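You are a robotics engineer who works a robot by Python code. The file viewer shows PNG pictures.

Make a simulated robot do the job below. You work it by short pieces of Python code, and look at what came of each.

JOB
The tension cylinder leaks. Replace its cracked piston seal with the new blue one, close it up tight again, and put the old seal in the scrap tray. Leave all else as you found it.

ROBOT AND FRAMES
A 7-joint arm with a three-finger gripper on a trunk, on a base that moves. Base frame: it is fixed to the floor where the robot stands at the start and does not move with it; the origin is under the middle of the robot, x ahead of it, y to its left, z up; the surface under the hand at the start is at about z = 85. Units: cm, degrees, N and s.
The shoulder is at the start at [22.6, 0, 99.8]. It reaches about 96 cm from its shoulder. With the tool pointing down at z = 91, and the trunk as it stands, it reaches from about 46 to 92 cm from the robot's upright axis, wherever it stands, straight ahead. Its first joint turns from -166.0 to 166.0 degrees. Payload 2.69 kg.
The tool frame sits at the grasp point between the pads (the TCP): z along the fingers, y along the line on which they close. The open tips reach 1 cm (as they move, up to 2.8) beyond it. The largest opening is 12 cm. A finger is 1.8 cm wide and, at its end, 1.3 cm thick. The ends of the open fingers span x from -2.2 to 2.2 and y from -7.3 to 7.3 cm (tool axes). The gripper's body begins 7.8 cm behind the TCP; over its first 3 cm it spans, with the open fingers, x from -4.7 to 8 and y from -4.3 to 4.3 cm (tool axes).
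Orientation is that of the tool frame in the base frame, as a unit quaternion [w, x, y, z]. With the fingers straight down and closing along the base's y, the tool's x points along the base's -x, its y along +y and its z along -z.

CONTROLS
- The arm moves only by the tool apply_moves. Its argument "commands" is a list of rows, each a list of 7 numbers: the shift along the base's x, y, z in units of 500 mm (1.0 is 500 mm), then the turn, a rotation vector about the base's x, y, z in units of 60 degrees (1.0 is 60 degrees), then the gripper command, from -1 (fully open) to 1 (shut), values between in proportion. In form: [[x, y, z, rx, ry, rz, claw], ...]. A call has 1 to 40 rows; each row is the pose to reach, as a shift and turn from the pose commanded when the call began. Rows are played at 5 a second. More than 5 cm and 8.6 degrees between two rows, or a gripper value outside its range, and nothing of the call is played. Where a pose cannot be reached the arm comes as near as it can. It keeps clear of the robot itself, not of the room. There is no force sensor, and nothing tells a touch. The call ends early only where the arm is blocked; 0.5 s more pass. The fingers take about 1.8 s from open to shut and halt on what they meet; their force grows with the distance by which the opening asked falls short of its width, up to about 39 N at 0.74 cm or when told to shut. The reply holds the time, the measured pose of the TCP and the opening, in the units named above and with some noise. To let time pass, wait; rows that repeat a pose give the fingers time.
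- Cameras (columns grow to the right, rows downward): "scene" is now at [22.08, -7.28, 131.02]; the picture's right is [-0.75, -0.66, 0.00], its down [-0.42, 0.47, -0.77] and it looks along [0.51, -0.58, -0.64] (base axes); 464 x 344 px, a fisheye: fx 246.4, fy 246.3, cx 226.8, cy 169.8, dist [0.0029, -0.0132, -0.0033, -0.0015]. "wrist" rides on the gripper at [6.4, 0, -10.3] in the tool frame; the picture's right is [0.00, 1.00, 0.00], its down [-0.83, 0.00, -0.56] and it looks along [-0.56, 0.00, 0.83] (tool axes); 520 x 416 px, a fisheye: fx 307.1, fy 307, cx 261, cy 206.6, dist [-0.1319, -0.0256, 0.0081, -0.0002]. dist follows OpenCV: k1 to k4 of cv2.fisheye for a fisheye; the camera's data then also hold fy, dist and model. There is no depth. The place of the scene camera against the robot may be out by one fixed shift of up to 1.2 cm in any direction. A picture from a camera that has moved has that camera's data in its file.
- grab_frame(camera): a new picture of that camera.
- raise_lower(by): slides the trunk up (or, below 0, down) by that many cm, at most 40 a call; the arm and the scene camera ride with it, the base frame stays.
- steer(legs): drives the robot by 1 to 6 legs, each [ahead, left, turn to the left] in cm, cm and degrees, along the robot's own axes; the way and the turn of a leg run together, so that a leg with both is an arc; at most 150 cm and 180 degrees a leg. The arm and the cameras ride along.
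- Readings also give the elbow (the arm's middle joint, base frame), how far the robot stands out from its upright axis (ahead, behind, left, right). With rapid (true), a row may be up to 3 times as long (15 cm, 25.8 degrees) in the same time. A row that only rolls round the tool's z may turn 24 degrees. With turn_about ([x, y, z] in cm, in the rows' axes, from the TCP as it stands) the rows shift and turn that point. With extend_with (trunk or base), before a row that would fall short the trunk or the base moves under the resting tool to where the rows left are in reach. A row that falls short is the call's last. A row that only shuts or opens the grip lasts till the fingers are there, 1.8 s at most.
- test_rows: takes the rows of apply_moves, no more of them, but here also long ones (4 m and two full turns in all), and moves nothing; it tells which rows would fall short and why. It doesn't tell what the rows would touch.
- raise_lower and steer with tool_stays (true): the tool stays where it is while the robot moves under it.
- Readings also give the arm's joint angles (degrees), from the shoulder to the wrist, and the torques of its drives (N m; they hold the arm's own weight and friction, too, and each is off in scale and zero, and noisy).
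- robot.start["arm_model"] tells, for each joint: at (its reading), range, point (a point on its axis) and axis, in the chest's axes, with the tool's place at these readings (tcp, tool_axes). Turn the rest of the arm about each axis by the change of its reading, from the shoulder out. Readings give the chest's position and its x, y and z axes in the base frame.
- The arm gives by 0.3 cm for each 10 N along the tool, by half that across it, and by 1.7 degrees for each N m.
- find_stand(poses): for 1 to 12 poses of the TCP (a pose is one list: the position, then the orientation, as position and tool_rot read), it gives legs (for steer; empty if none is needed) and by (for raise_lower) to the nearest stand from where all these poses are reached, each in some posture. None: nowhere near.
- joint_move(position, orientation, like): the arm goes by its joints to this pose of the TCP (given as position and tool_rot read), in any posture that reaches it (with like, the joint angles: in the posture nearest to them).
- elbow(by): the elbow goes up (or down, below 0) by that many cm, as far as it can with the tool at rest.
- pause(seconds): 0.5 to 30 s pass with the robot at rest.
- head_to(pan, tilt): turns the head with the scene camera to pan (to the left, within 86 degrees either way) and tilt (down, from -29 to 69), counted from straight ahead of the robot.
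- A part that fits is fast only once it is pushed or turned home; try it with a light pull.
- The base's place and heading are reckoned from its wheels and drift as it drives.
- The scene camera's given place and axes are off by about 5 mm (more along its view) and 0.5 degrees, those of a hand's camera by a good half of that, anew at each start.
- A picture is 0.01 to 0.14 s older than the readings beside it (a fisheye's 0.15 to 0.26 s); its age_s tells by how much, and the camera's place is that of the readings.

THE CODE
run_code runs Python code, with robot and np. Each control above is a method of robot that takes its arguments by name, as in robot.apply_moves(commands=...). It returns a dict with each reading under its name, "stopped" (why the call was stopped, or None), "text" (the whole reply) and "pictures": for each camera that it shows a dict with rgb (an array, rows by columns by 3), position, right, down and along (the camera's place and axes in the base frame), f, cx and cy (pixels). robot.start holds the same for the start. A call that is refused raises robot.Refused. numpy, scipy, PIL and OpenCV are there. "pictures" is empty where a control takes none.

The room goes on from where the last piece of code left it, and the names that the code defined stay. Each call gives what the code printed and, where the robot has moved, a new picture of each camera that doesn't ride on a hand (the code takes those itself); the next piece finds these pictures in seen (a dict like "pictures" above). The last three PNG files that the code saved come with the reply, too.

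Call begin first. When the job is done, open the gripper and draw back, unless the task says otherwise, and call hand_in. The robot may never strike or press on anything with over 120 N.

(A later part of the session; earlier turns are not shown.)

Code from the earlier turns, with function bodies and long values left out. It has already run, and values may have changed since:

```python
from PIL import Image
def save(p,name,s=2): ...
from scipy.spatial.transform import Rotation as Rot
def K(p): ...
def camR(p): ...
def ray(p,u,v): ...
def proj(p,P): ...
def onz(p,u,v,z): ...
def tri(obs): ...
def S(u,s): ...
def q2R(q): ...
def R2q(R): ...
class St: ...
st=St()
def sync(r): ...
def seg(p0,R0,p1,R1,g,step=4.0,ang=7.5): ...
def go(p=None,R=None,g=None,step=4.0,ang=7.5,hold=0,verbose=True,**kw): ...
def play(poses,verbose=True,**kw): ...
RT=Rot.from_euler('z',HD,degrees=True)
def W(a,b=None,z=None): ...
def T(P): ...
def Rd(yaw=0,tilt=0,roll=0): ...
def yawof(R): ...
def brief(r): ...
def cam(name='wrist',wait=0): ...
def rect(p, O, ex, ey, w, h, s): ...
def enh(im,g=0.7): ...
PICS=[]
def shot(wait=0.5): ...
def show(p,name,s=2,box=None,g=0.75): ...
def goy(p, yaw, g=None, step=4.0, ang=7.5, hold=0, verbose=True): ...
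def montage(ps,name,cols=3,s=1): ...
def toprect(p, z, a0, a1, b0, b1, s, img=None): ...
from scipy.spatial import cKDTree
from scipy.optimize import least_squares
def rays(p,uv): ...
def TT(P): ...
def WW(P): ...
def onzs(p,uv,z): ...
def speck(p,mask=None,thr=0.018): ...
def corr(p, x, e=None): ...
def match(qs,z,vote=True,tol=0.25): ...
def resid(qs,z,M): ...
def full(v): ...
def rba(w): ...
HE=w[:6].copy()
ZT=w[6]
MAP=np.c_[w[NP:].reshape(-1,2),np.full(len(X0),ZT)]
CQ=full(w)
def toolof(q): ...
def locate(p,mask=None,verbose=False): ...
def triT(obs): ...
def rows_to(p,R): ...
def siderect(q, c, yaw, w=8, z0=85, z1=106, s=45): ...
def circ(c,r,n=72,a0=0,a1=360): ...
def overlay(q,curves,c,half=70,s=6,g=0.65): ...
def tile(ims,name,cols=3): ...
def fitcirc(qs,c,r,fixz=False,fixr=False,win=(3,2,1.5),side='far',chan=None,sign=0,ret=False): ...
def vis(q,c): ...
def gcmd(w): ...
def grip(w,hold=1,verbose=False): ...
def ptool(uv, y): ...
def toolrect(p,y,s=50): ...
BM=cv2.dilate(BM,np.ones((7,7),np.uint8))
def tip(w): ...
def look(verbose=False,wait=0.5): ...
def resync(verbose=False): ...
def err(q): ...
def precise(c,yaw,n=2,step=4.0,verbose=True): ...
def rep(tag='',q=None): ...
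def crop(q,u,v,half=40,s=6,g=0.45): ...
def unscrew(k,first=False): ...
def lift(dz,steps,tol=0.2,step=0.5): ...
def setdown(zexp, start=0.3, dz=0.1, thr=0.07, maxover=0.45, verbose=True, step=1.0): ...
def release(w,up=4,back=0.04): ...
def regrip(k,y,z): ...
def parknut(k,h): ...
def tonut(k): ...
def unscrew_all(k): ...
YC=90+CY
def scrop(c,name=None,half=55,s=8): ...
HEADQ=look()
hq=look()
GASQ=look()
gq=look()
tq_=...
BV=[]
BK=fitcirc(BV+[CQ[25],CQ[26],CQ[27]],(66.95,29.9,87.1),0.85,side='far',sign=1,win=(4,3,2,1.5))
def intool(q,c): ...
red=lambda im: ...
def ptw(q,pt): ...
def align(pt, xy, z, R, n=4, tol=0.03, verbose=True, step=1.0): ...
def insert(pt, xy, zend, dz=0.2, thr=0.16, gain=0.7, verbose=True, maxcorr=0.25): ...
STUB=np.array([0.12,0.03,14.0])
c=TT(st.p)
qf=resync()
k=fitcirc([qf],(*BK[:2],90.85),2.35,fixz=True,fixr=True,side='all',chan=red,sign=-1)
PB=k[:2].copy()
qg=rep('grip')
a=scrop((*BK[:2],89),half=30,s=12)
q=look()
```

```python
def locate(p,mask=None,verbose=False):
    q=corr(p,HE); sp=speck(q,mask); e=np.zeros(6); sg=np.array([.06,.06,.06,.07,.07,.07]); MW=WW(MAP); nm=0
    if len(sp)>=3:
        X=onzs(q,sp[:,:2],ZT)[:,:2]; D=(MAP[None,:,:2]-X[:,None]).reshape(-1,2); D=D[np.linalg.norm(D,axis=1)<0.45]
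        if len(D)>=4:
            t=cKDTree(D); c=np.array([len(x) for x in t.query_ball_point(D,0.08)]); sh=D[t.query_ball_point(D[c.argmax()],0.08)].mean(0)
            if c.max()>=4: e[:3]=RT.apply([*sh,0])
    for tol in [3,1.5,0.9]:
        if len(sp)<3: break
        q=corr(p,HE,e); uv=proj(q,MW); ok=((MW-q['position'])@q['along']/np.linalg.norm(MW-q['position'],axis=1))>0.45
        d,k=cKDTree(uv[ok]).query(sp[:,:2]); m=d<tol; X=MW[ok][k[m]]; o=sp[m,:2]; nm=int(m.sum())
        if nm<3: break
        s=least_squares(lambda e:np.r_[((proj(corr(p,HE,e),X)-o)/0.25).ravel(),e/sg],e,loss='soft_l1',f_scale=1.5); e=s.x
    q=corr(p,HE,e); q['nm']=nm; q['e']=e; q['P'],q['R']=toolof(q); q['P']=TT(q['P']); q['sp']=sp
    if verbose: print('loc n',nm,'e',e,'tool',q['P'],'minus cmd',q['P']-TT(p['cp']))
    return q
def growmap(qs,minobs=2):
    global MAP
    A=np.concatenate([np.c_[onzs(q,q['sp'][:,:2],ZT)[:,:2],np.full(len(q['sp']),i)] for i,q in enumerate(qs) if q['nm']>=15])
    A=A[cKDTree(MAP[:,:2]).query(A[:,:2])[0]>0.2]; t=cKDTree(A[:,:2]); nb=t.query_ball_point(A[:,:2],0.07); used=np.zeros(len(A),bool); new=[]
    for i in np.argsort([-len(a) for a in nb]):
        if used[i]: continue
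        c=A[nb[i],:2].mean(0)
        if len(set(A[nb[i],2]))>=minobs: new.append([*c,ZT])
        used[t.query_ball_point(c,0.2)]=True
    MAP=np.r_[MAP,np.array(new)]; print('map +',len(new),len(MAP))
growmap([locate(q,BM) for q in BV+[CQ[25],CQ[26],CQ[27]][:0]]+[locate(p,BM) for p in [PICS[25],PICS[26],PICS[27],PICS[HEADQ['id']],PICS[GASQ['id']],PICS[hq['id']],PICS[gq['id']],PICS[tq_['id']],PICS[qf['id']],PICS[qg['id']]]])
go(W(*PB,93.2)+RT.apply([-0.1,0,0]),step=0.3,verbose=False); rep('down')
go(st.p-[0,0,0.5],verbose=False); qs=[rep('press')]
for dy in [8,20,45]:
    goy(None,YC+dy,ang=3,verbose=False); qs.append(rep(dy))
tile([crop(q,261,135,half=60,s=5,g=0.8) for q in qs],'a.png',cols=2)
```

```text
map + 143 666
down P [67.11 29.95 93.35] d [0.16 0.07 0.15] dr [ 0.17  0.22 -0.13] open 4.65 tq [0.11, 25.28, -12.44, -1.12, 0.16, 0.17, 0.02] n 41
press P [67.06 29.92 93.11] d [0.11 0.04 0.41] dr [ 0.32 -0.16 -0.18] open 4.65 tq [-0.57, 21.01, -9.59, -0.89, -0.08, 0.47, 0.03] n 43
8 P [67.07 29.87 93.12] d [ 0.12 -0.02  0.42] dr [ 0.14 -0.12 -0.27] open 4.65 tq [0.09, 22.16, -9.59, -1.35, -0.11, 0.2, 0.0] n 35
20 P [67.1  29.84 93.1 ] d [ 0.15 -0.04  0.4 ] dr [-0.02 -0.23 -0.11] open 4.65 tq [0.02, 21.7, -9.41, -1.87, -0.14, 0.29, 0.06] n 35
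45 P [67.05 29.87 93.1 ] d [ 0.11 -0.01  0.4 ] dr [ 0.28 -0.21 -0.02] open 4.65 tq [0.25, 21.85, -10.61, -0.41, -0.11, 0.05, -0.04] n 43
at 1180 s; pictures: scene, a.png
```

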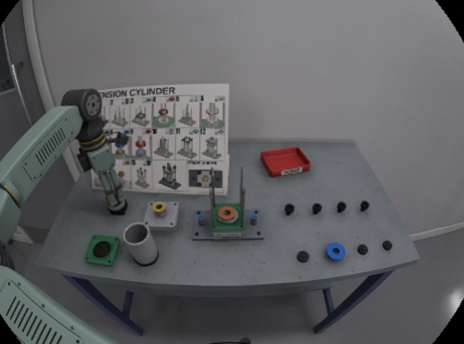

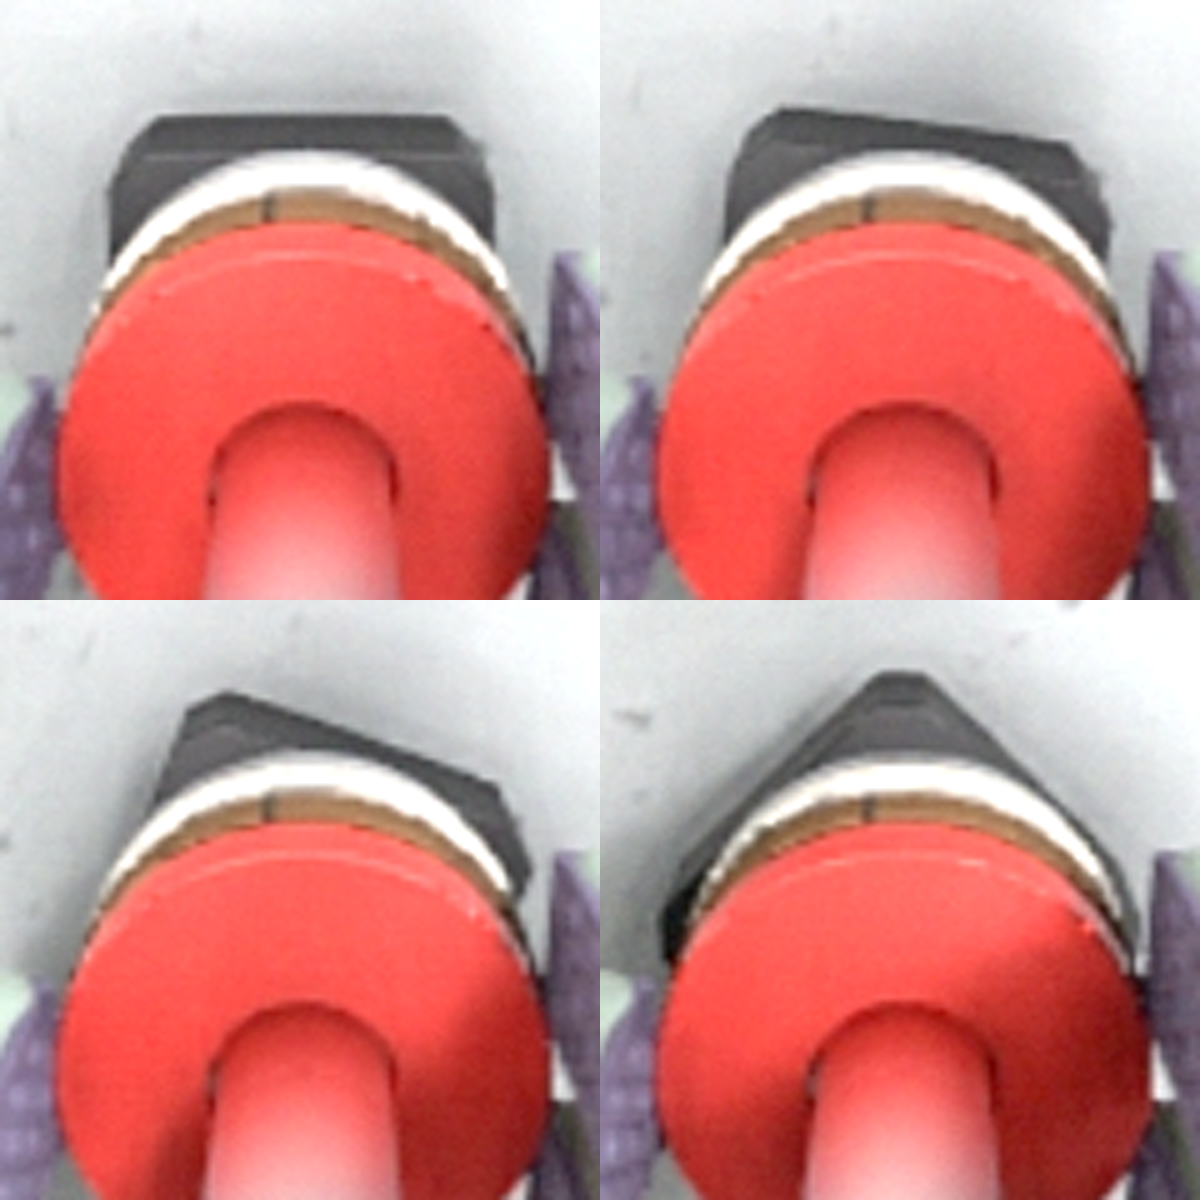

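```python
goy(st.p+[0,0,0.3],YC+45,verbose=False); goy(None,YC,ang=5,verbose=False); rep('back')
grip(5.8); goy(W(*PB,106),YC,step=1.5,verbose=False); resync()
goy(W(60,31,106),YC,verbose=False)
print(robot.test_rows(commands=rows_to(W(60.5,30,92),Rd(0,30)))['text'])
print(robot.test_rows(commands=rows_to(W(62,27,93),Rd(30,30)))['text'])
print(robot.test_rows(commands=rows_to(W(67,24,95),Rd(90,30)))['text'])
print(st.last['text'])
```

```text
back P [67.04 29.94 93.12] d [0.09 0.05 0.12] dr [-0.01 -0.32  0.11] open 4.65 tq [0.19, 22.77, -11.81, -0.94, 0.02, 0.09, 0.04] n 41
every row is in reach
every row is in reach
every row is in reach
t: 1188.3
position: [67.36, -12.08, 105.94]
tool_rot: [0.002, -0.544, 0.839, -0.002]
opening: 5.86
joint angles: [-89.3, 110.0, 69.4, 91.4, 68.5, 108.5, 79.9]
joint torques: [-0.07, 21.54, -10.72, -2.12, -0.02, 0.1, 0.07]
elbow: [37.22, 3.83, 116.6]
joints allow a turn about the tool's z of: [90.0, -20.0]
trunk travel left (down, up): [-60.8, 0.5]
robot x, y, heading: [-0.24, -14.97, -25.1]
stands out: [65.1, 30.6, 40.3, 30.6]
chest position: [11.11, -20.5, 103.21]
chest axes: [[0.9076, -0.4198, 0.0001], [0.4198, 0.9076, 0.0], [-0.0001, 0.0001, 1.0]]
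head pan, tilt: [0.1, 39.9]
at 1188 s; pictures: scene
```

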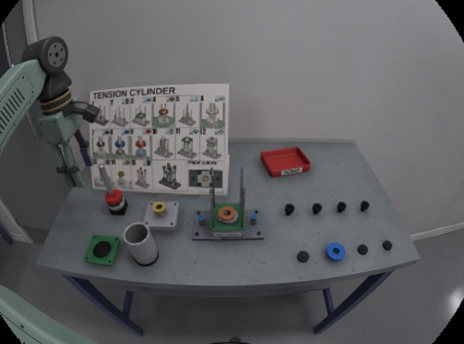

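```python
goy(W(60,28,104),25,verbose=False)
go(W(60.5,27,99),Rd(25,28)); go(W(61.8,27.5,92),Rd(25,32)); s3=look(True)
Image.fromarray(siderect(s3,PB-2.3*np.array([np.cos(np.radians(25)),np.sin(np.radians(25))]),25,w=4,z0=85,z1=94,s=120)).save('a.png')
go(W(61.8,27.5,99),Rd(25,32)); s4=look(True)
Image.fromarray(siderect(s4,PB,25,w=4,z0=87,z1=102,s=80)).save('b.png')
```

```text
t 1191.7 T[60.45 27.09 99.06] yaw 24.9 zax [0.425, 0.201, -0.883] open 5.86 j [-102, 99, 66, 125, 90, 86, 130] tq [-0.25, 16.87, -10.37, -2.28, 0.74, -0.7, 0.01] stop None
t 1192.6 T[61.69 27.57 92.07] yaw 25.0 zax [0.483, 0.228, -0.846] open 5.86 j [-104, 94, 76, 130, 104, 79, 127] tq [-0.57, 17.49, -11.21, -0.68, 0.8, -0.48, 0.14] stop None
loc n 52 e [ 0.04 -0.04  0.01 -0.06  0.01 -0.07] tool [61.76 27.56 92.17] minus cmd [-0.04  0.06  0.17]
t 1194.0 T[61.46 27.5  99.31] yaw 24.8 zax [0.482, 0.225, -0.847] open 5.86 j [-103, 99, 67, 125, 94, 83, 130] tq [-0.41, 16.68, -10.15, -1.91, 0.94, -0.79, -0.01] stop None
loc n 70 e [-0.04 -0.   -0.06  0.06 -0.01 -0.06] tool [61.68 27.6  99.14] minus cmd [-0.12  0.1   0.14]
at 1195 s; pictures: scene, a.png, b.png
```

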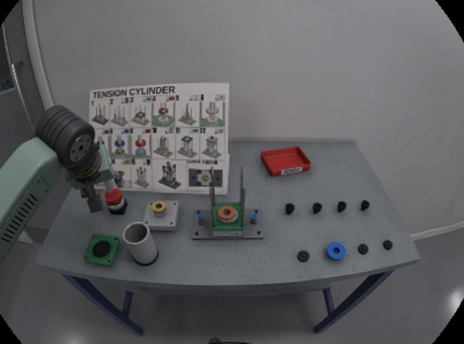

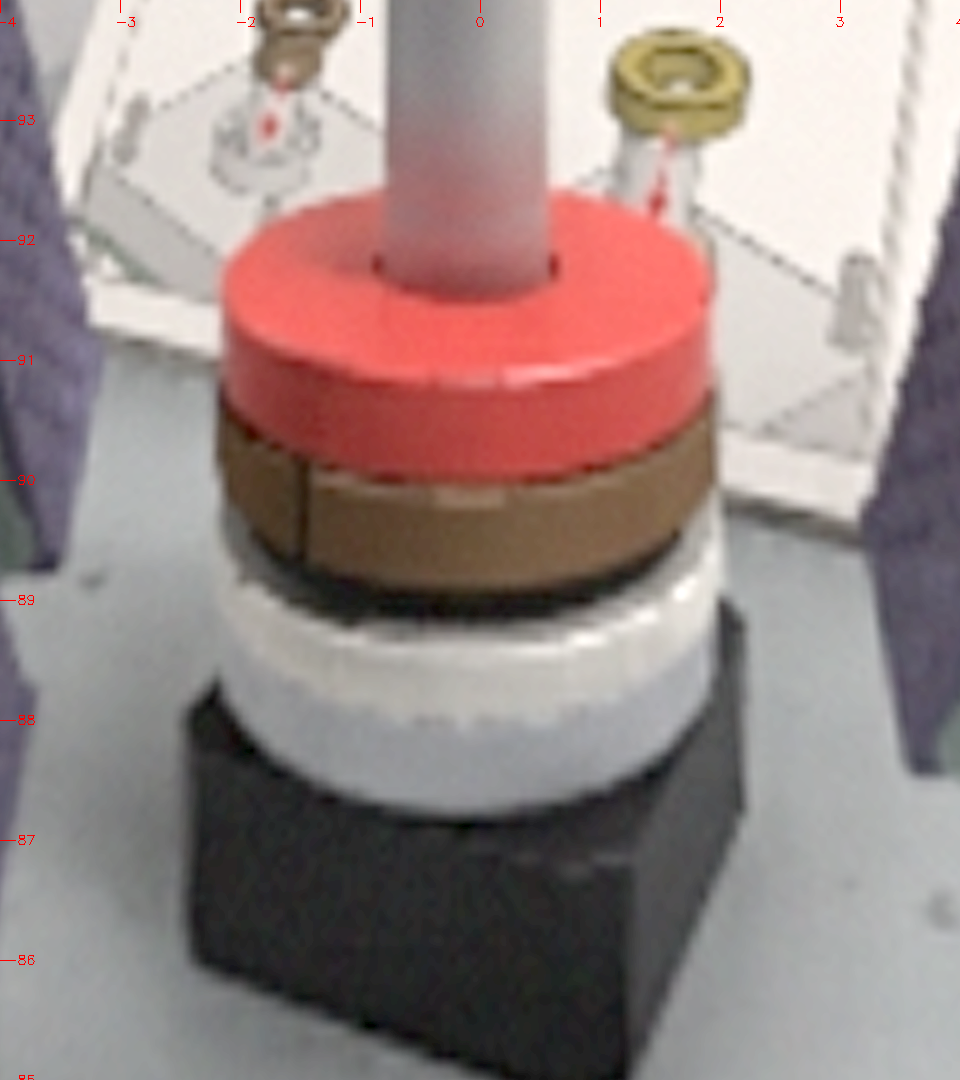

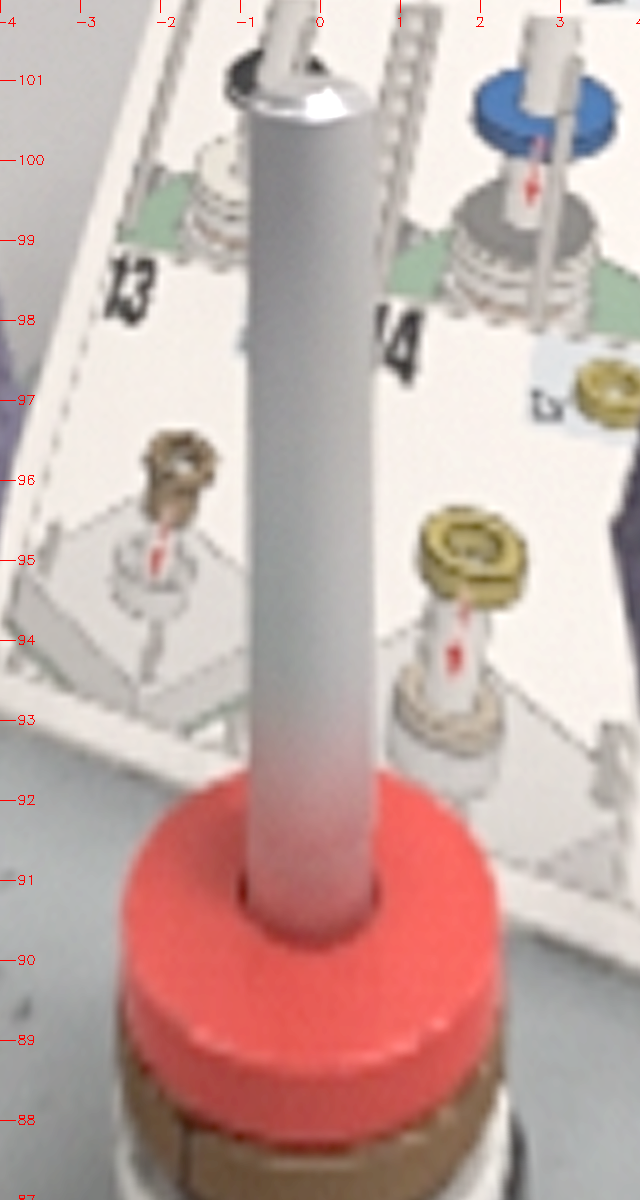

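```python
go(W(60,27,104),Rd(25,20),verbose=False); st.yaw=25
goy(W(62,28,106.5),YC,verbose=False); grip(2.8); goy(W(*PB,106),YC,verbose=False)
q=look(); k=fitcirc([q,s3,s4],(*PB,90.85),2.35,fixr=True,side='far',chan=red,sign=-1); PB=k[:2].copy()
precise((*PB,102.5),YC,step=1.5); q=precise((PB[0]+0.04,PB[1],99.0),YC,step=1)
grip(0); rep('grip'); c=TT(st.p)
for dz in [-0.4,-0.8,-1.15,-0.3,0.15,0.3,0.5,0.0]:
    go(W(c[0],c[1],c[2]+dz),step=0.3,verbose=False); q=rep(dz)
    k=proj(q,W(*PB,100.99))
tile([crop(PICS[i],261,200,half=110,s=3,g=0.8) for i in (-9,-6,-2)],'a.png')
```

```text
circle [66.994, 29.987, 90.841, 2.35] n 83 med 0.14
at [ 66.98  30.01 102.41] off [-0.01  0.02 -0.09] rot [-0.24  0.11  0.23] n 37 j [-79, 109, 77, 83, 72, 105, 80]
at [67.04 29.99 99.03] off [0.   0.01 0.03] rot [ 0.24 -0.35  0.23] n 49 j [-80, 106, 78, 87, 74, 102, 79]
grip P [67.04 29.99 99.01] d [0.   0.01 0.01] dr [ 0.23 -0.36  0.24] open 1.51 tq [-0.35, 22.74, -10.96, -1.58, 0.02, -0.01, 0.06] n 62
-0.4 P [67.01 29.96 99.  ] d [-0.02 -0.03  0.4 ] dr [ 0.38 -0.47  0.23] open 1.51 tq [-0.21, 18.16, -7.55, -0.58, 0.07, -0.11, -0.04] n 59
-0.8 P [66.94 29.91 99.02] d [-0.1  -0.07  0.82] dr [ 0.57 -0.69  0.24] open 1.51 tq [-0.07, 14.62, -4.02, 0.04, -0.25, -0.02, -0.04] n 59
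-1.15 P [66.92 29.94 99.02] d [-0.11 -0.05  1.17] dr [ 0.57 -0.73  0.21] open 1.51 tq [-0.39, 12.9, -2.06, 0.42, -0.09, -0.14, 0.09] n 60
-0.3 P [66.95 29.99 99.02] d [-0.08  0.    0.32] dr [ 0.37 -0.55  0.23] open 1.51 tq [-0.48, 20.94, -8.57, -1.25, -0.13, 0.22, 0.08] n 58
0.15 P [66.99 29.99 99.01] d [-0.05  0.01 -0.14] dr [ 0.34 -0.37  0.26] open 1.51 tq [-0.18, 24.7, -11.77, -2.0, -0.16, 0.2, 0.13] n 62
0.3 P [66.99 30.01 99.21] d [-0.05  0.02 -0.09] dr [ 0.29 -0.46  0.23] open 1.51 tq [0.21, 25.27, -12.43, -2.17, 0.03, 0.02, 0.0] n 59
0.5 P [67.01 30.02 99.38] d [-0.02  0.03 -0.12] dr [ 0.27 -0.43  0.23] open 1.51 tq [-0.1, 24.78, -12.16, -1.75, 0.01, 0.08, 0.07] n 57
0.0 P [66.96 30.02 99.01] d [-0.07  0.04  0.01] dr [ 0.26 -0.44  0.23] open 1.51 tq [-0.43, 24.25, -11.36, -1.98, 0.04, 0.06, -0.09] n 59
at 1217 s; pictures: scene, a.png
```

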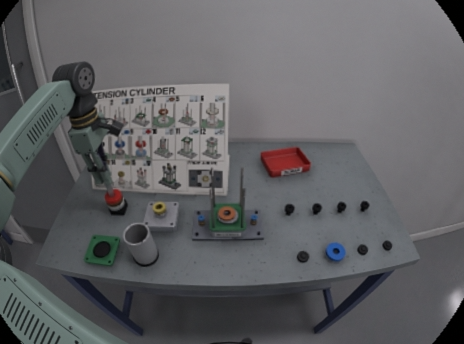

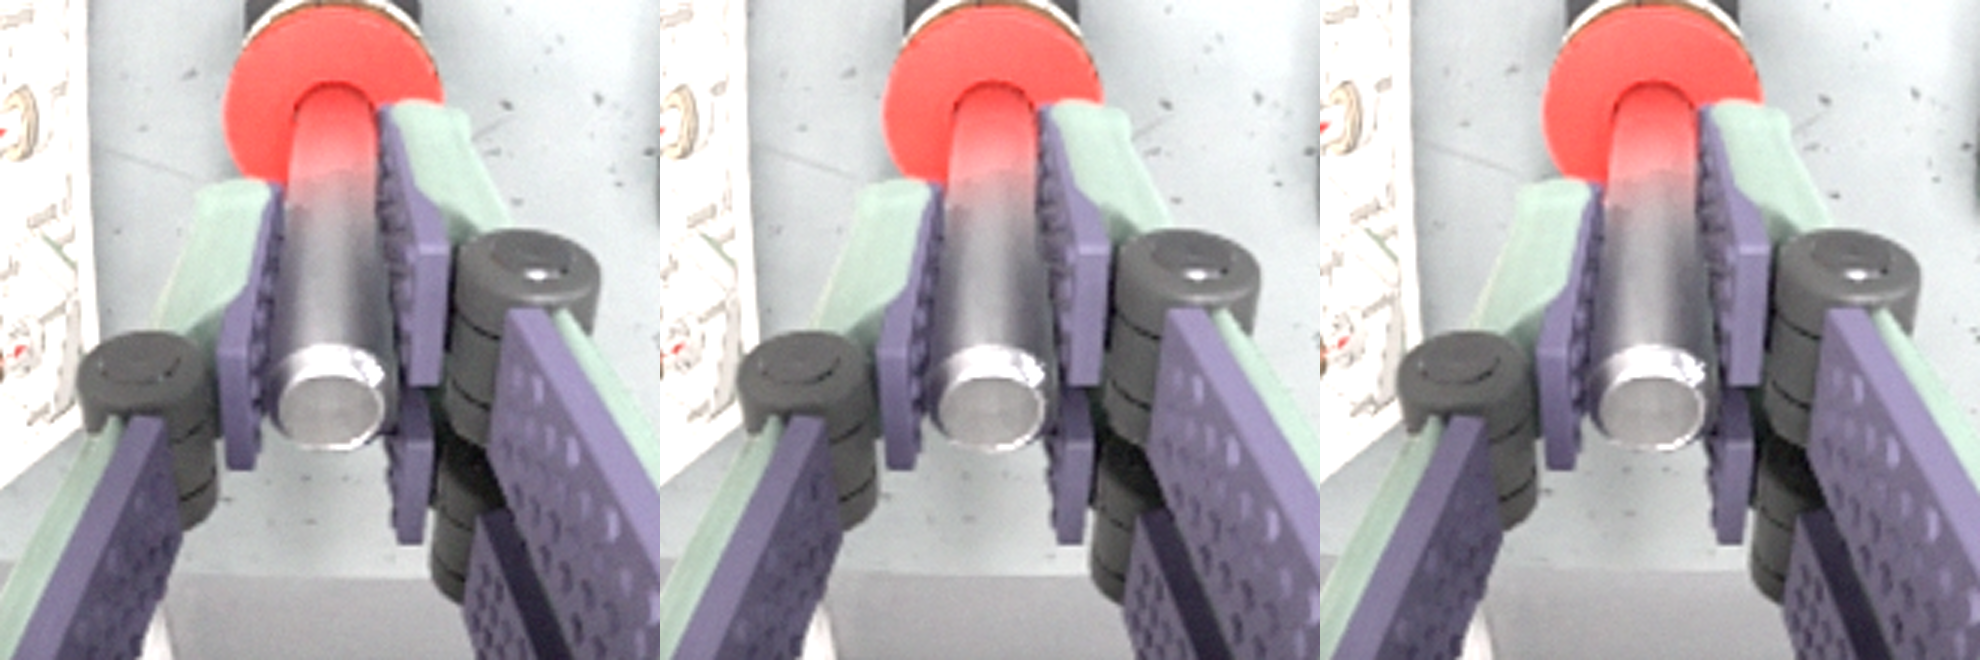

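```python
grip(2.8); grip(5.8); resync()
precise((*PB,95),YC,step=1); q=precise((*PB,93.35),YC,step=0.6,n=3); goy(W(*PB,93.05),YC,verbose=False)
qa=rep('open'); grip(0); qg=rep('grip')
go(st.p+[0,0,0.42],verbose=False); q=rep('up')
P0=st.p.copy(); R0_=st.R; PIV=W(*PB,86.45)
xax=R0_.apply([1,0,0])
def cant(deg,pull=0.0,side=0.0):
    Rr=Rot.from_rotvec(np.radians(deg)*RT.apply([0,1,0]))   # top leans to +a
    R=Rr*R0_; p=PIV+Rr.apply(P0-PIV)+Rr.apply([0,0,pull])+RT.apply([side,0,0])
    return go(p,R,step=0.3,ang=1.0,verbose=False)
qs=[]
for d_ in [1.5,3,4,5,6,7]:
    cant(d_); q=rep(d_); qs.append(q)
    d,dr=err(q)
    if abs(dr[1])>0.9 or abs(d[0])>0.25: break
tile([crop(x,261,150,half=100,s=3,g=0.8) for x in (qg,qs[len(qs)//2],qs[-1])],'a.png'); scrop((*BK[:2],89),'b.png',half=30,s=12)
```

```text
at [67.   30.01 94.95] off [ 0.01  0.03 -0.05] rot [-0.2   0.13  0.31] n 42 j [-80, 103, 81, 90, 76, 99, 78]
at [66.98 29.99 93.4 ] off [-0.01  0.    0.05] rot [ 0.12 -0.2  -0.04] n 38 j [-81, 102, 82, 91, 78, 98, 78]
open P [66.98 29.99 93.07] d [-0.01  0.    0.02] dr [ 0.08 -0.2  -0.05] open 5.85 tq [-0.57, 22.82, -11.88, -1.28, 0.02, 0.0, 0.04] n 40
grip P [66.99 29.97 93.05] d [-0.   -0.02 -0.  ] dr [ 0.11 -0.4  -0.06] open 4.61 tq [-0.13, 23.28, -11.16, -1.32, -0.05, 0.27, 0.09] n 43
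up P [66.97 30.01 93.29] d [-0.03  0.02 -0.18] dr [-0.13 -0.59 -0.09] open 4.61 tq [-1.14, 25.26, -12.5, -1.45, 0.53, 0.78, -0.03] n 45
1.5 P [67.17 29.97 93.33] d [-0.01 -0.01 -0.14] dr [ 0.18 -0.45 -0.08] open 4.61 tq [-0.97, 25.41, -11.87, -1.15, 0.2, 0.93, -0.04] n 45
3 P [67.39 29.99 93.28] d [ 0.03 -0.   -0.18] dr [ 0.07 -0.27 -0.06] open 4.61 tq [-0.75, 25.86, -11.98, -1.59, 0.02, 0.37, 0.06] n 47
4 P [67.55 30.02 93.29] d [ 0.07  0.03 -0.17] dr [-0.06 -0.23 -0.02] open 4.61 tq [-0.11, 26.24, -12.31, -1.88, 0.11, 0.32, 0.01] n 44
5 P [67.68 30.01 93.16] d [ 0.07  0.02 -0.28] dr [-0.03 -0.21 -0.08] open 4.61 tq [-1.1, 25.32, -12.76, -1.48, 0.11, 0.22, -0.01] n 44
6 P [67.76 29.97 93.19] d [ 0.03 -0.02 -0.24] dr [ 0.15 -0.3  -0.02] open 4.61 tq [-0.27, 25.41, -12.1, -1.11, -0.17, 0.67, 0.1] n 44
7 P [67.9  29.98 93.25] d [ 0.05 -0.01 -0.16] dr [ 0.09 -0.26  0.02] open 4.61 tq [-0.74, 26.74, -12.45, -1.4, -0.04, 0.5, 0.0] n 43
at 1238 s; pictures: scene, a.png, b.png
```

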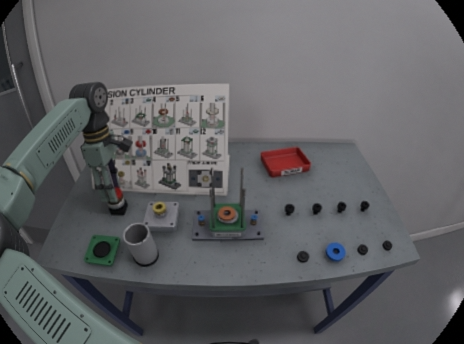

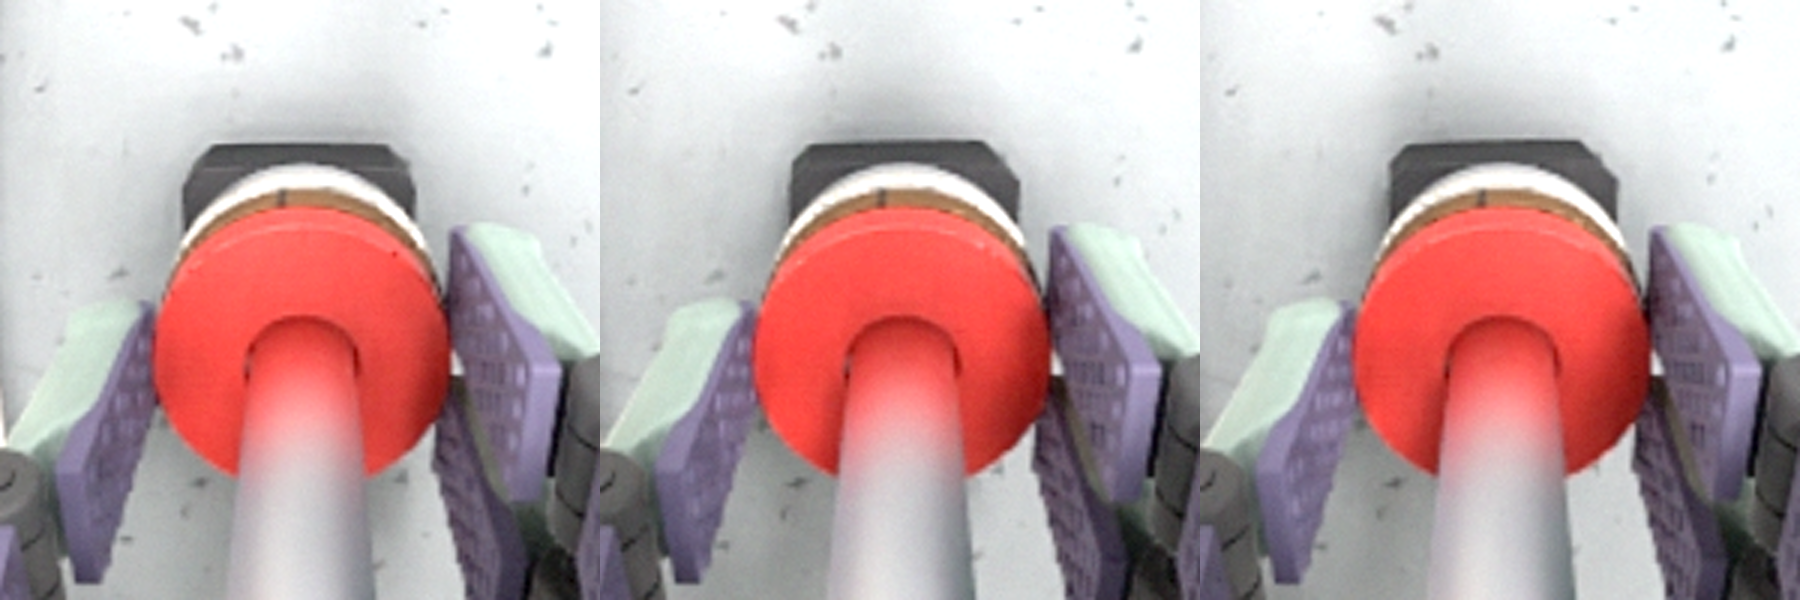

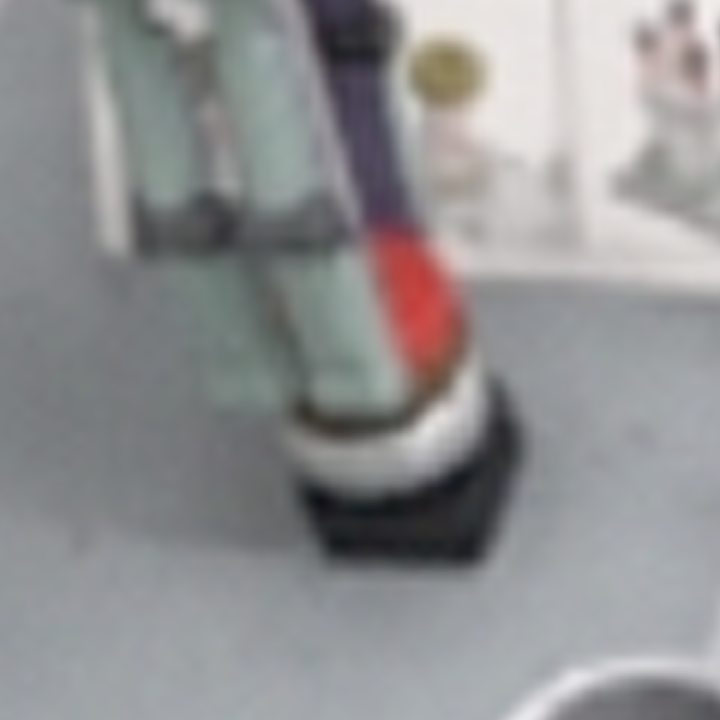

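```python
qs=[]
for d_ in [8,9,10,11,12,13]:
    cant(d_,pull=0.05); q=rep(d_); qs.append(q)
    d,dr=err(q)
    if abs(dr[1])>1.0 or abs(d[0])>0.25 or d[2]>0.15: break
tile([crop(x,261,150,half=100,s=3,g=0.8) for x in (qg,qs[len(qs)//2],qs[-1])],'a.png'); scrop((*BK[:2],89),'b.png',half=30,s=12)
```

```text
8 P [68.01 29.94 93.27] d [ 0.03 -0.05 -0.18] dr [ 0.07 -0.33  0.01] open 4.61 tq [-0.73, 25.63, -11.04, -1.66, -0.15, 1.11, 0.09] n 40
9 P [68.1  29.95 93.24] d [-0.   -0.03 -0.19] dr [ 0.01 -0.61  0.01] open 4.61 tq [-1.13, 26.69, -11.93, -1.31, -0.07, 0.79, -0.06] n 46
10 P [68.18 29.97 93.25] d [-0.04 -0.02 -0.16] dr [-0.1  -0.89 -0.02] open 4.61 tq [-0.4, 25.81, -11.12, -1.7, -0.13, 1.39, 0.08] n 43
11 P [68.33 29.96 93.23] d [-0.01 -0.03 -0.16] dr [ 0.13 -0.61  0.01] open 4.61 tq [0.55, 27.2, -11.62, -2.41, 0.35, 0.35, 0.04] n 40
12 P [68.42 29.97 93.24] d [-0.05 -0.02 -0.12] dr [ 0.05 -0.69  0.  ] open 4.61 tq [0.88, 26.44, -11.24, -2.38, 0.49, 0.16, 0.05] n 40
13 P [68.52 29.99 93.26] d [-0.07  0.   -0.08] dr [-0.08 -0.68  0.09] open 4.61 tq [0.86, 26.76, -11.12, -2.28, 0.22, -0.31, 0.03] n 41
at 1245 s; pictures: scene, a.png, b.png
```

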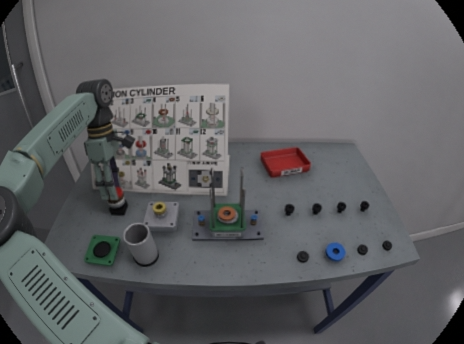

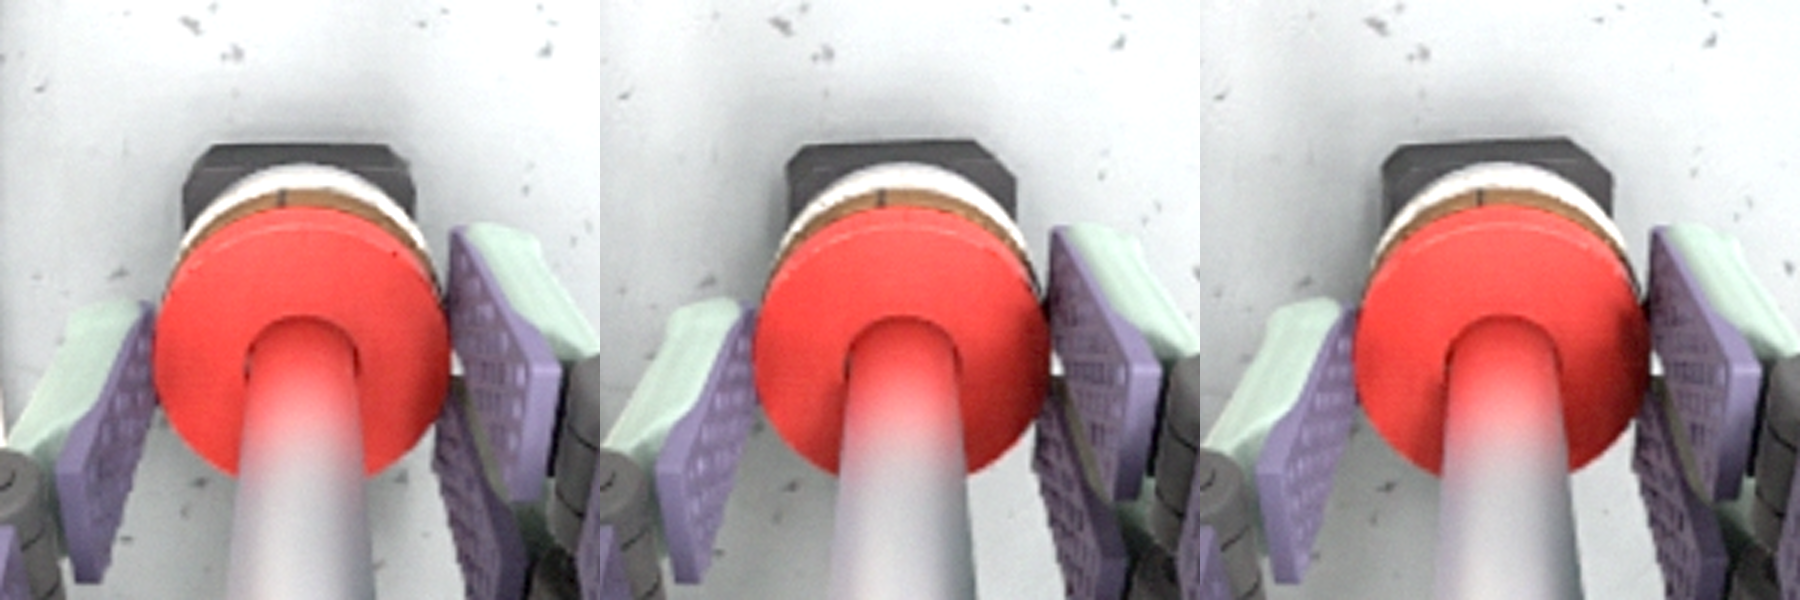

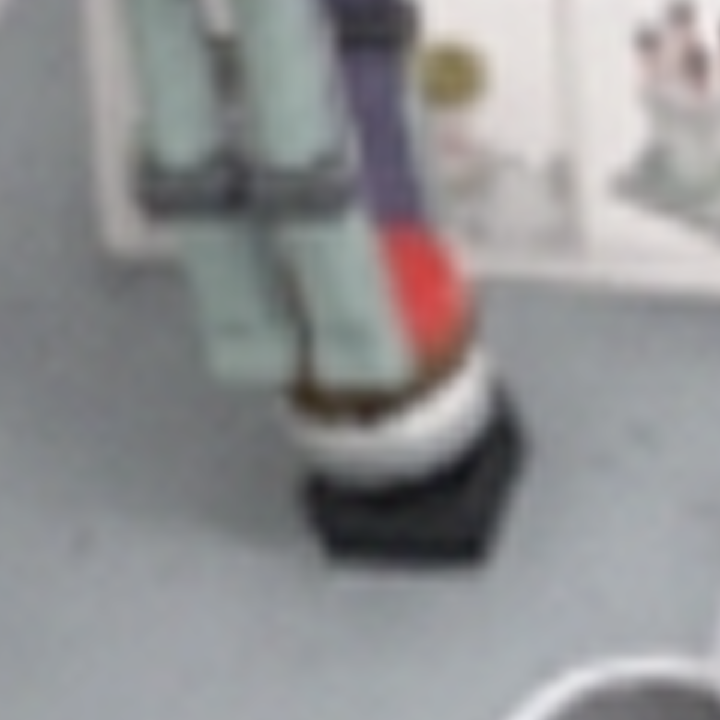

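```python
for d_ in [10,7,4,0]: cant(d_,pull=0.05)
go(P0-[0,0,0.45],R0_,step=0.15,verbose=False); rep('down')
grip(5.8); robot.pause(seconds=2); goy(W(*PB,95),YC,step=1,verbose=False); resync(); robot.pause(seconds=1)
q=precise((*PB,93.4),YC,step=0.6,n=3); goy(W(*PB,93.12),YC,verbose=False)
qa=rep('open'); grip(0); qs=[rep('grip')]
for dy in [5,15,35]:
    goy(None,YC+dy,ang=3,verbose=False); qs.append(rep(dy))
    if abs(err(qs[-1])[1][2])>1.5: break
tile([crop(q,261,135,half=60,s=4,g=0.8) for q in [qa]+qs],'a.png',cols=3)
```

```text
down P [67.   29.95 93.06] d [ 0.   -0.03  0.04] dr [ 0.18 -0.04 -0.01] open 4.61 tq [-0.12, 23.2, -12.05, -1.65, 0.06, 0.01, 0.06] n 45
at [67.01 29.96 93.39] off [ 0.01 -0.03 -0.01] rot [ 0.19  0.06 -0.02] n 40 j [-81, 105, 85, 91, 75, 95, 78]
open P [67.   30.07 93.18] d [0.   0.08 0.06] dr [0.18 0.04 0.01] open 5.77 tq [-0.2, 22.42, -11.35, -1.91, 0.09, -0.01, 0.09] n 41
grip P [66.99 30.08 93.21] d [-0.01  0.09  0.09] dr [-0.18 -0.23 -0.05] open 4.62 tq [0.04, 22.3, -9.72, -1.19, -0.09, 0.25, 0.01] n 45
5 P [66.98 30.05 93.21] d [-0.01  0.07  0.09] dr [ 0.18 -0.15 -0.11] open 4.62 tq [0.07, 22.06, -9.86, -1.17, -0.75, 0.41, -0.03] n 40
15 P [66.89 30.01 93.21] d [-0.1   0.03  0.09] dr [ 0.25 -0.64 -0.1 ] open 4.62 tq [-0.82, 21.86, -9.64, -0.73, -0.58, 0.73, 0.05] n 40
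35 P [66.93 30.02 93.21] d [-0.07  0.03  0.09] dr [ 0.24 -0.31 -0.28] open 4.62 tq [-0.26, 22.94, -11.09, -1.85, -0.16, -0.02, 0.07] n 36
at 1267 s; pictures: scene, a.png
```

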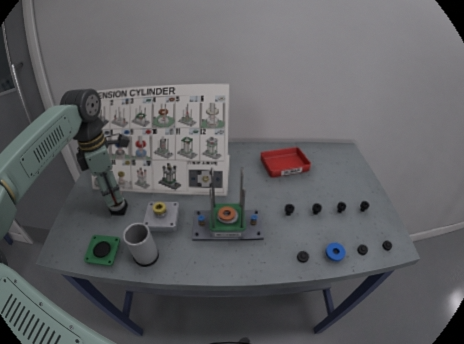

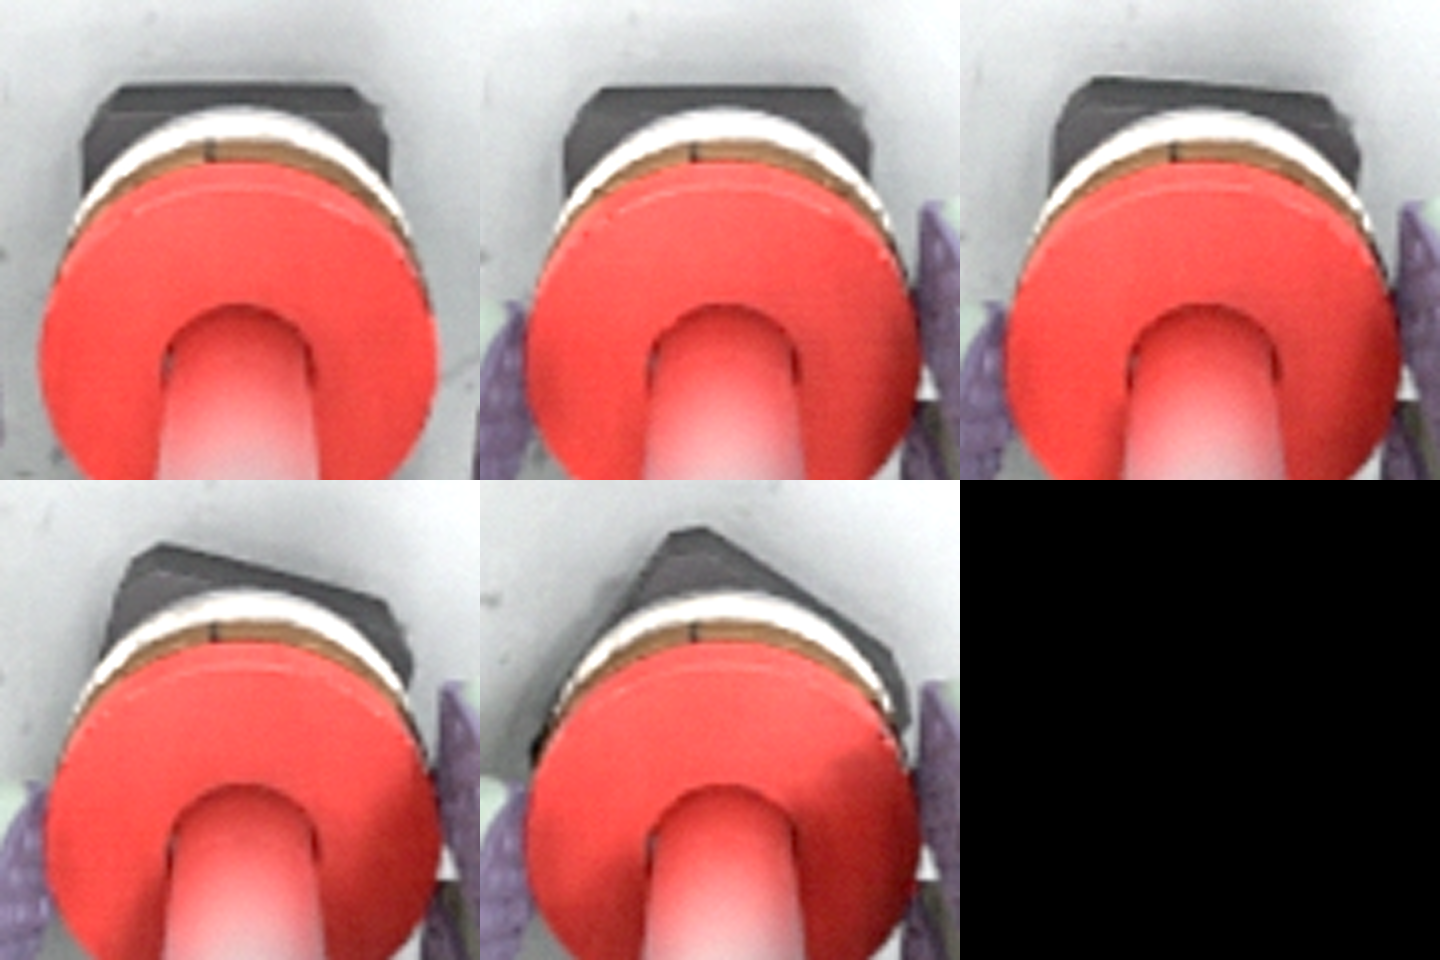

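```python
goy(None,YC,ang=5,verbose=False); q=rep('back'); ZB=q['P'][2]
P0=W(*PB,ZB); R0_=Rd(YC)
def side(N,pull,play_=0.1):
    # lateral force N on the stub towards +a, with the wrist's give allowed for
    Rr=Rot.from_rotvec(np.radians(-1.7*N*0.066)*RT.apply([0,1,0]))
    return go(P0+RT.apply([(play_ if N else 0)+0.015*N,0,pull]),Rr*R0_,step=0.2,ang=1.0,verbose=False)
def rep2(tag):
    q=look(); d,dr=err(q); stub=ptw(q,np.array([0,0,ZB-86.5]))
    print(tag,'z %.2f'%(q['P'][2]-ZB),'d',d,'dr',dr,'stub',stub[:2]-PB,'open',q['open'],'tq',st.last['joint torques']); return q
qs=[]
for N in [5,10,15,20]:
    side(N,0.1); qs.append(rep2('N%d'%N))
tile([crop(x,261,150,half=100,s=3,g=0.8) for x in (q,qs[1],qs[-1])],'a.png'); scrop((*BK[:2],89),'b.png',half=30,s=12)
```

```text
back P [66.98 29.97 93.21] d [-0.02 -0.02  0.09] dr [-0.08 -0.39 -0.1 ] open 4.62 tq [-0.12, 21.62, -8.92, -1.24, -0.17, 0.96, 0.14] n 42
N5 z -0.00 d [-0.12  0.08 -0.1 ] dr [-0.15  0.   -0.11] stub [0.12 0.07] open 4.62 tq [-0.86, 22.91, -12.5, -1.82, 0.08, -0.15, 0.04]
N10 z -0.00 d [-0.15  0.07 -0.1 ] dr [-0.18  0.44 -0.1 ] stub [0.18 0.05] open 4.62 tq [-0.23, 23.43, -13.66, -1.81, 0.39, -0.88, 0.02]
N15 z 0.01 d [-0.25  0.04 -0.09] dr [-0.05  0.8  -0.05] stub [0.18 0.04] open 4.62 tq [2.45, 24.45, -13.78, -1.93, -0.12, -2.05, 0.09]
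N20 z 0.01 d [-0.33  0.06 -0.09] dr [-0.16  1.23 -0.03] stub [0.19 0.04] open 4.62 tq [2.13, 24.23, -14.89, -2.85, 0.76, -3.14, 0.05]
at 1274 s; pictures: scene, a.png, b.png
```

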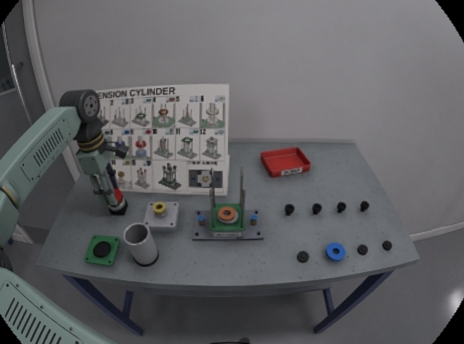

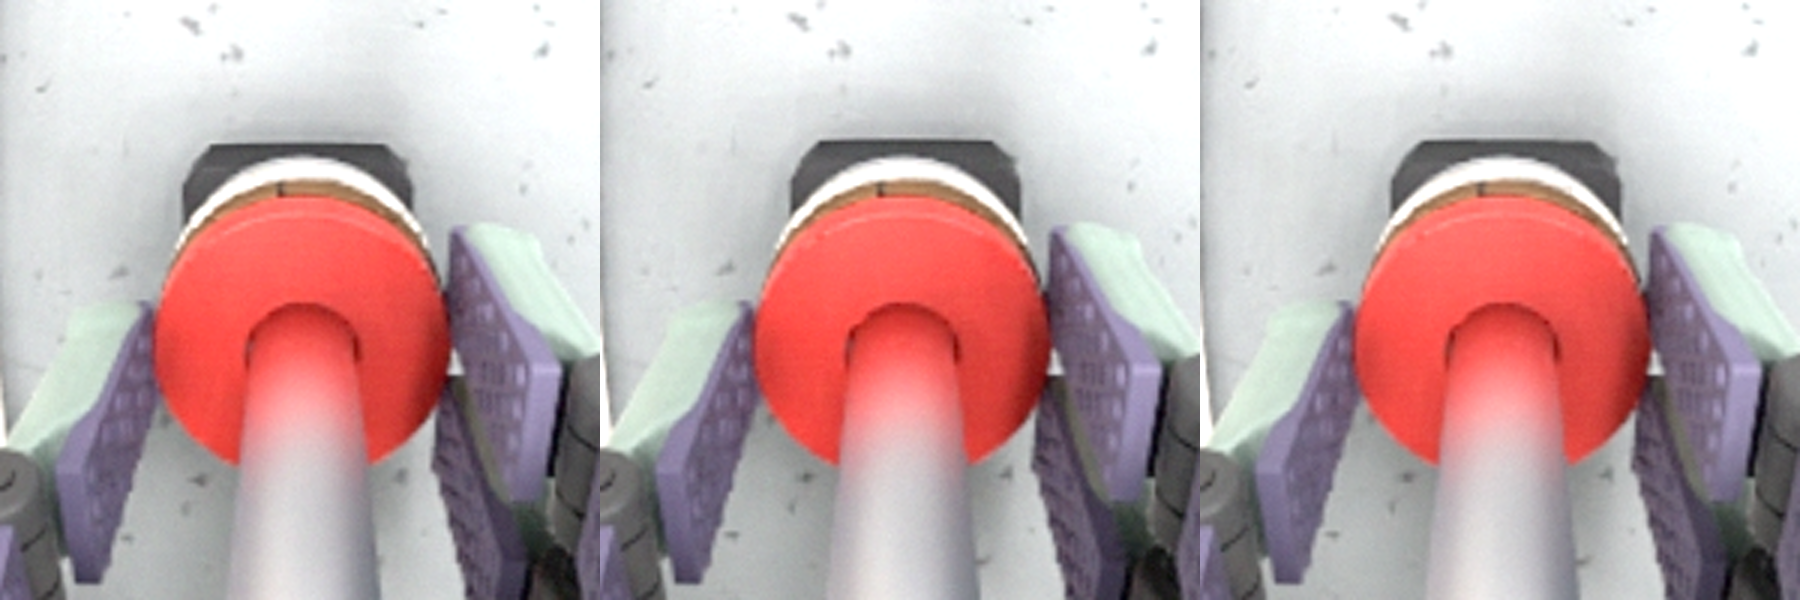

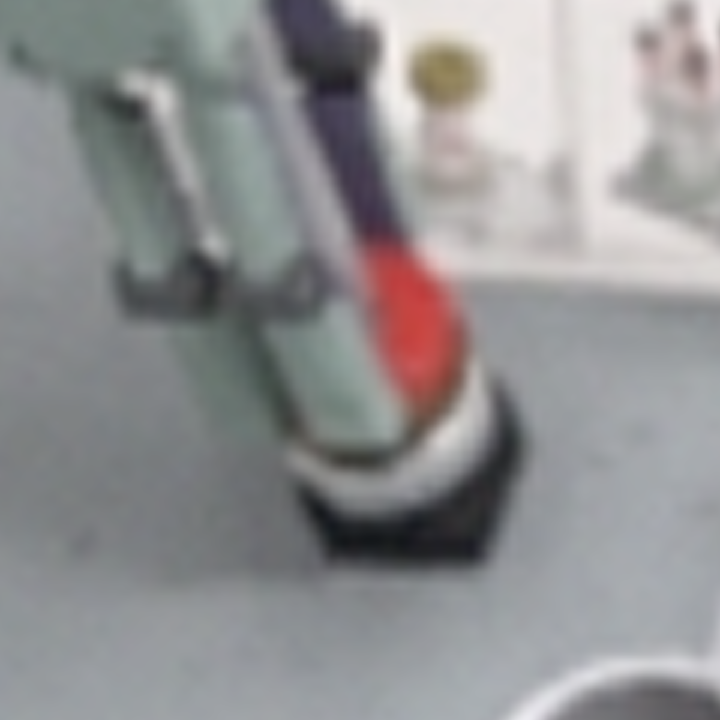

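```python
def side(N,pull,play_=0.1):
    Rr=Rot.from_rotvec(np.radians(-0.06*N)*RT.apply([0,1,0]))
    return go(P0+RT.apply([(0.17 if N else 0)+0.018*N,0,pull]),Rr*R0_,step=0.2,ang=1.0,verbose=False)
qs=[]
for N,pl in [(26,0.1),(33,0.1),(33,0.25),(33,0.4),(33,0.55),(33,0.7)]:
    side(N,pl); qs.append(rep2('N%d pull %.2f'%(N,pl)))
    if qs[-1]['P'][2]-ZB>0.25: break
tile([crop(x,261,150,half=100,s=3,g=0.8) for x in (qs[0],qs[len(qs)//2],qs[-1])],'a.png'); scrop((*BK[:2],89),'b.png',half=30,s=12)
```

```text
N26 pull 0.10 z 0.03 d [-0.44  0.08 -0.07] dr [-0.27  1.29 -0.  ] stub [0.23 0.05] open 4.62 tq [2.9, 24.86, -14.47, -2.43, 0.95, -4.25, 0.03]
N33 pull 0.10 z 0.10 d [-0.48  0.06 -0.  ] dr [-0.2   1.44  0.02] stub [0.34 0.04] open 3.79 tq [3.92, 23.61, -15.36, -2.76, 1.16, -4.72, -0.03]
N33 pull 0.25 z 0.29 d [-0.65  0.08  0.04] dr [-0.4   2.42  0.01] stub [0.06 0.04] open 3.46 tq [4.37, 24.45, -15.33, -3.04, 1.39, -5.91, 0.08]
at 1277 s; pictures: scene, a.png, b.png
```

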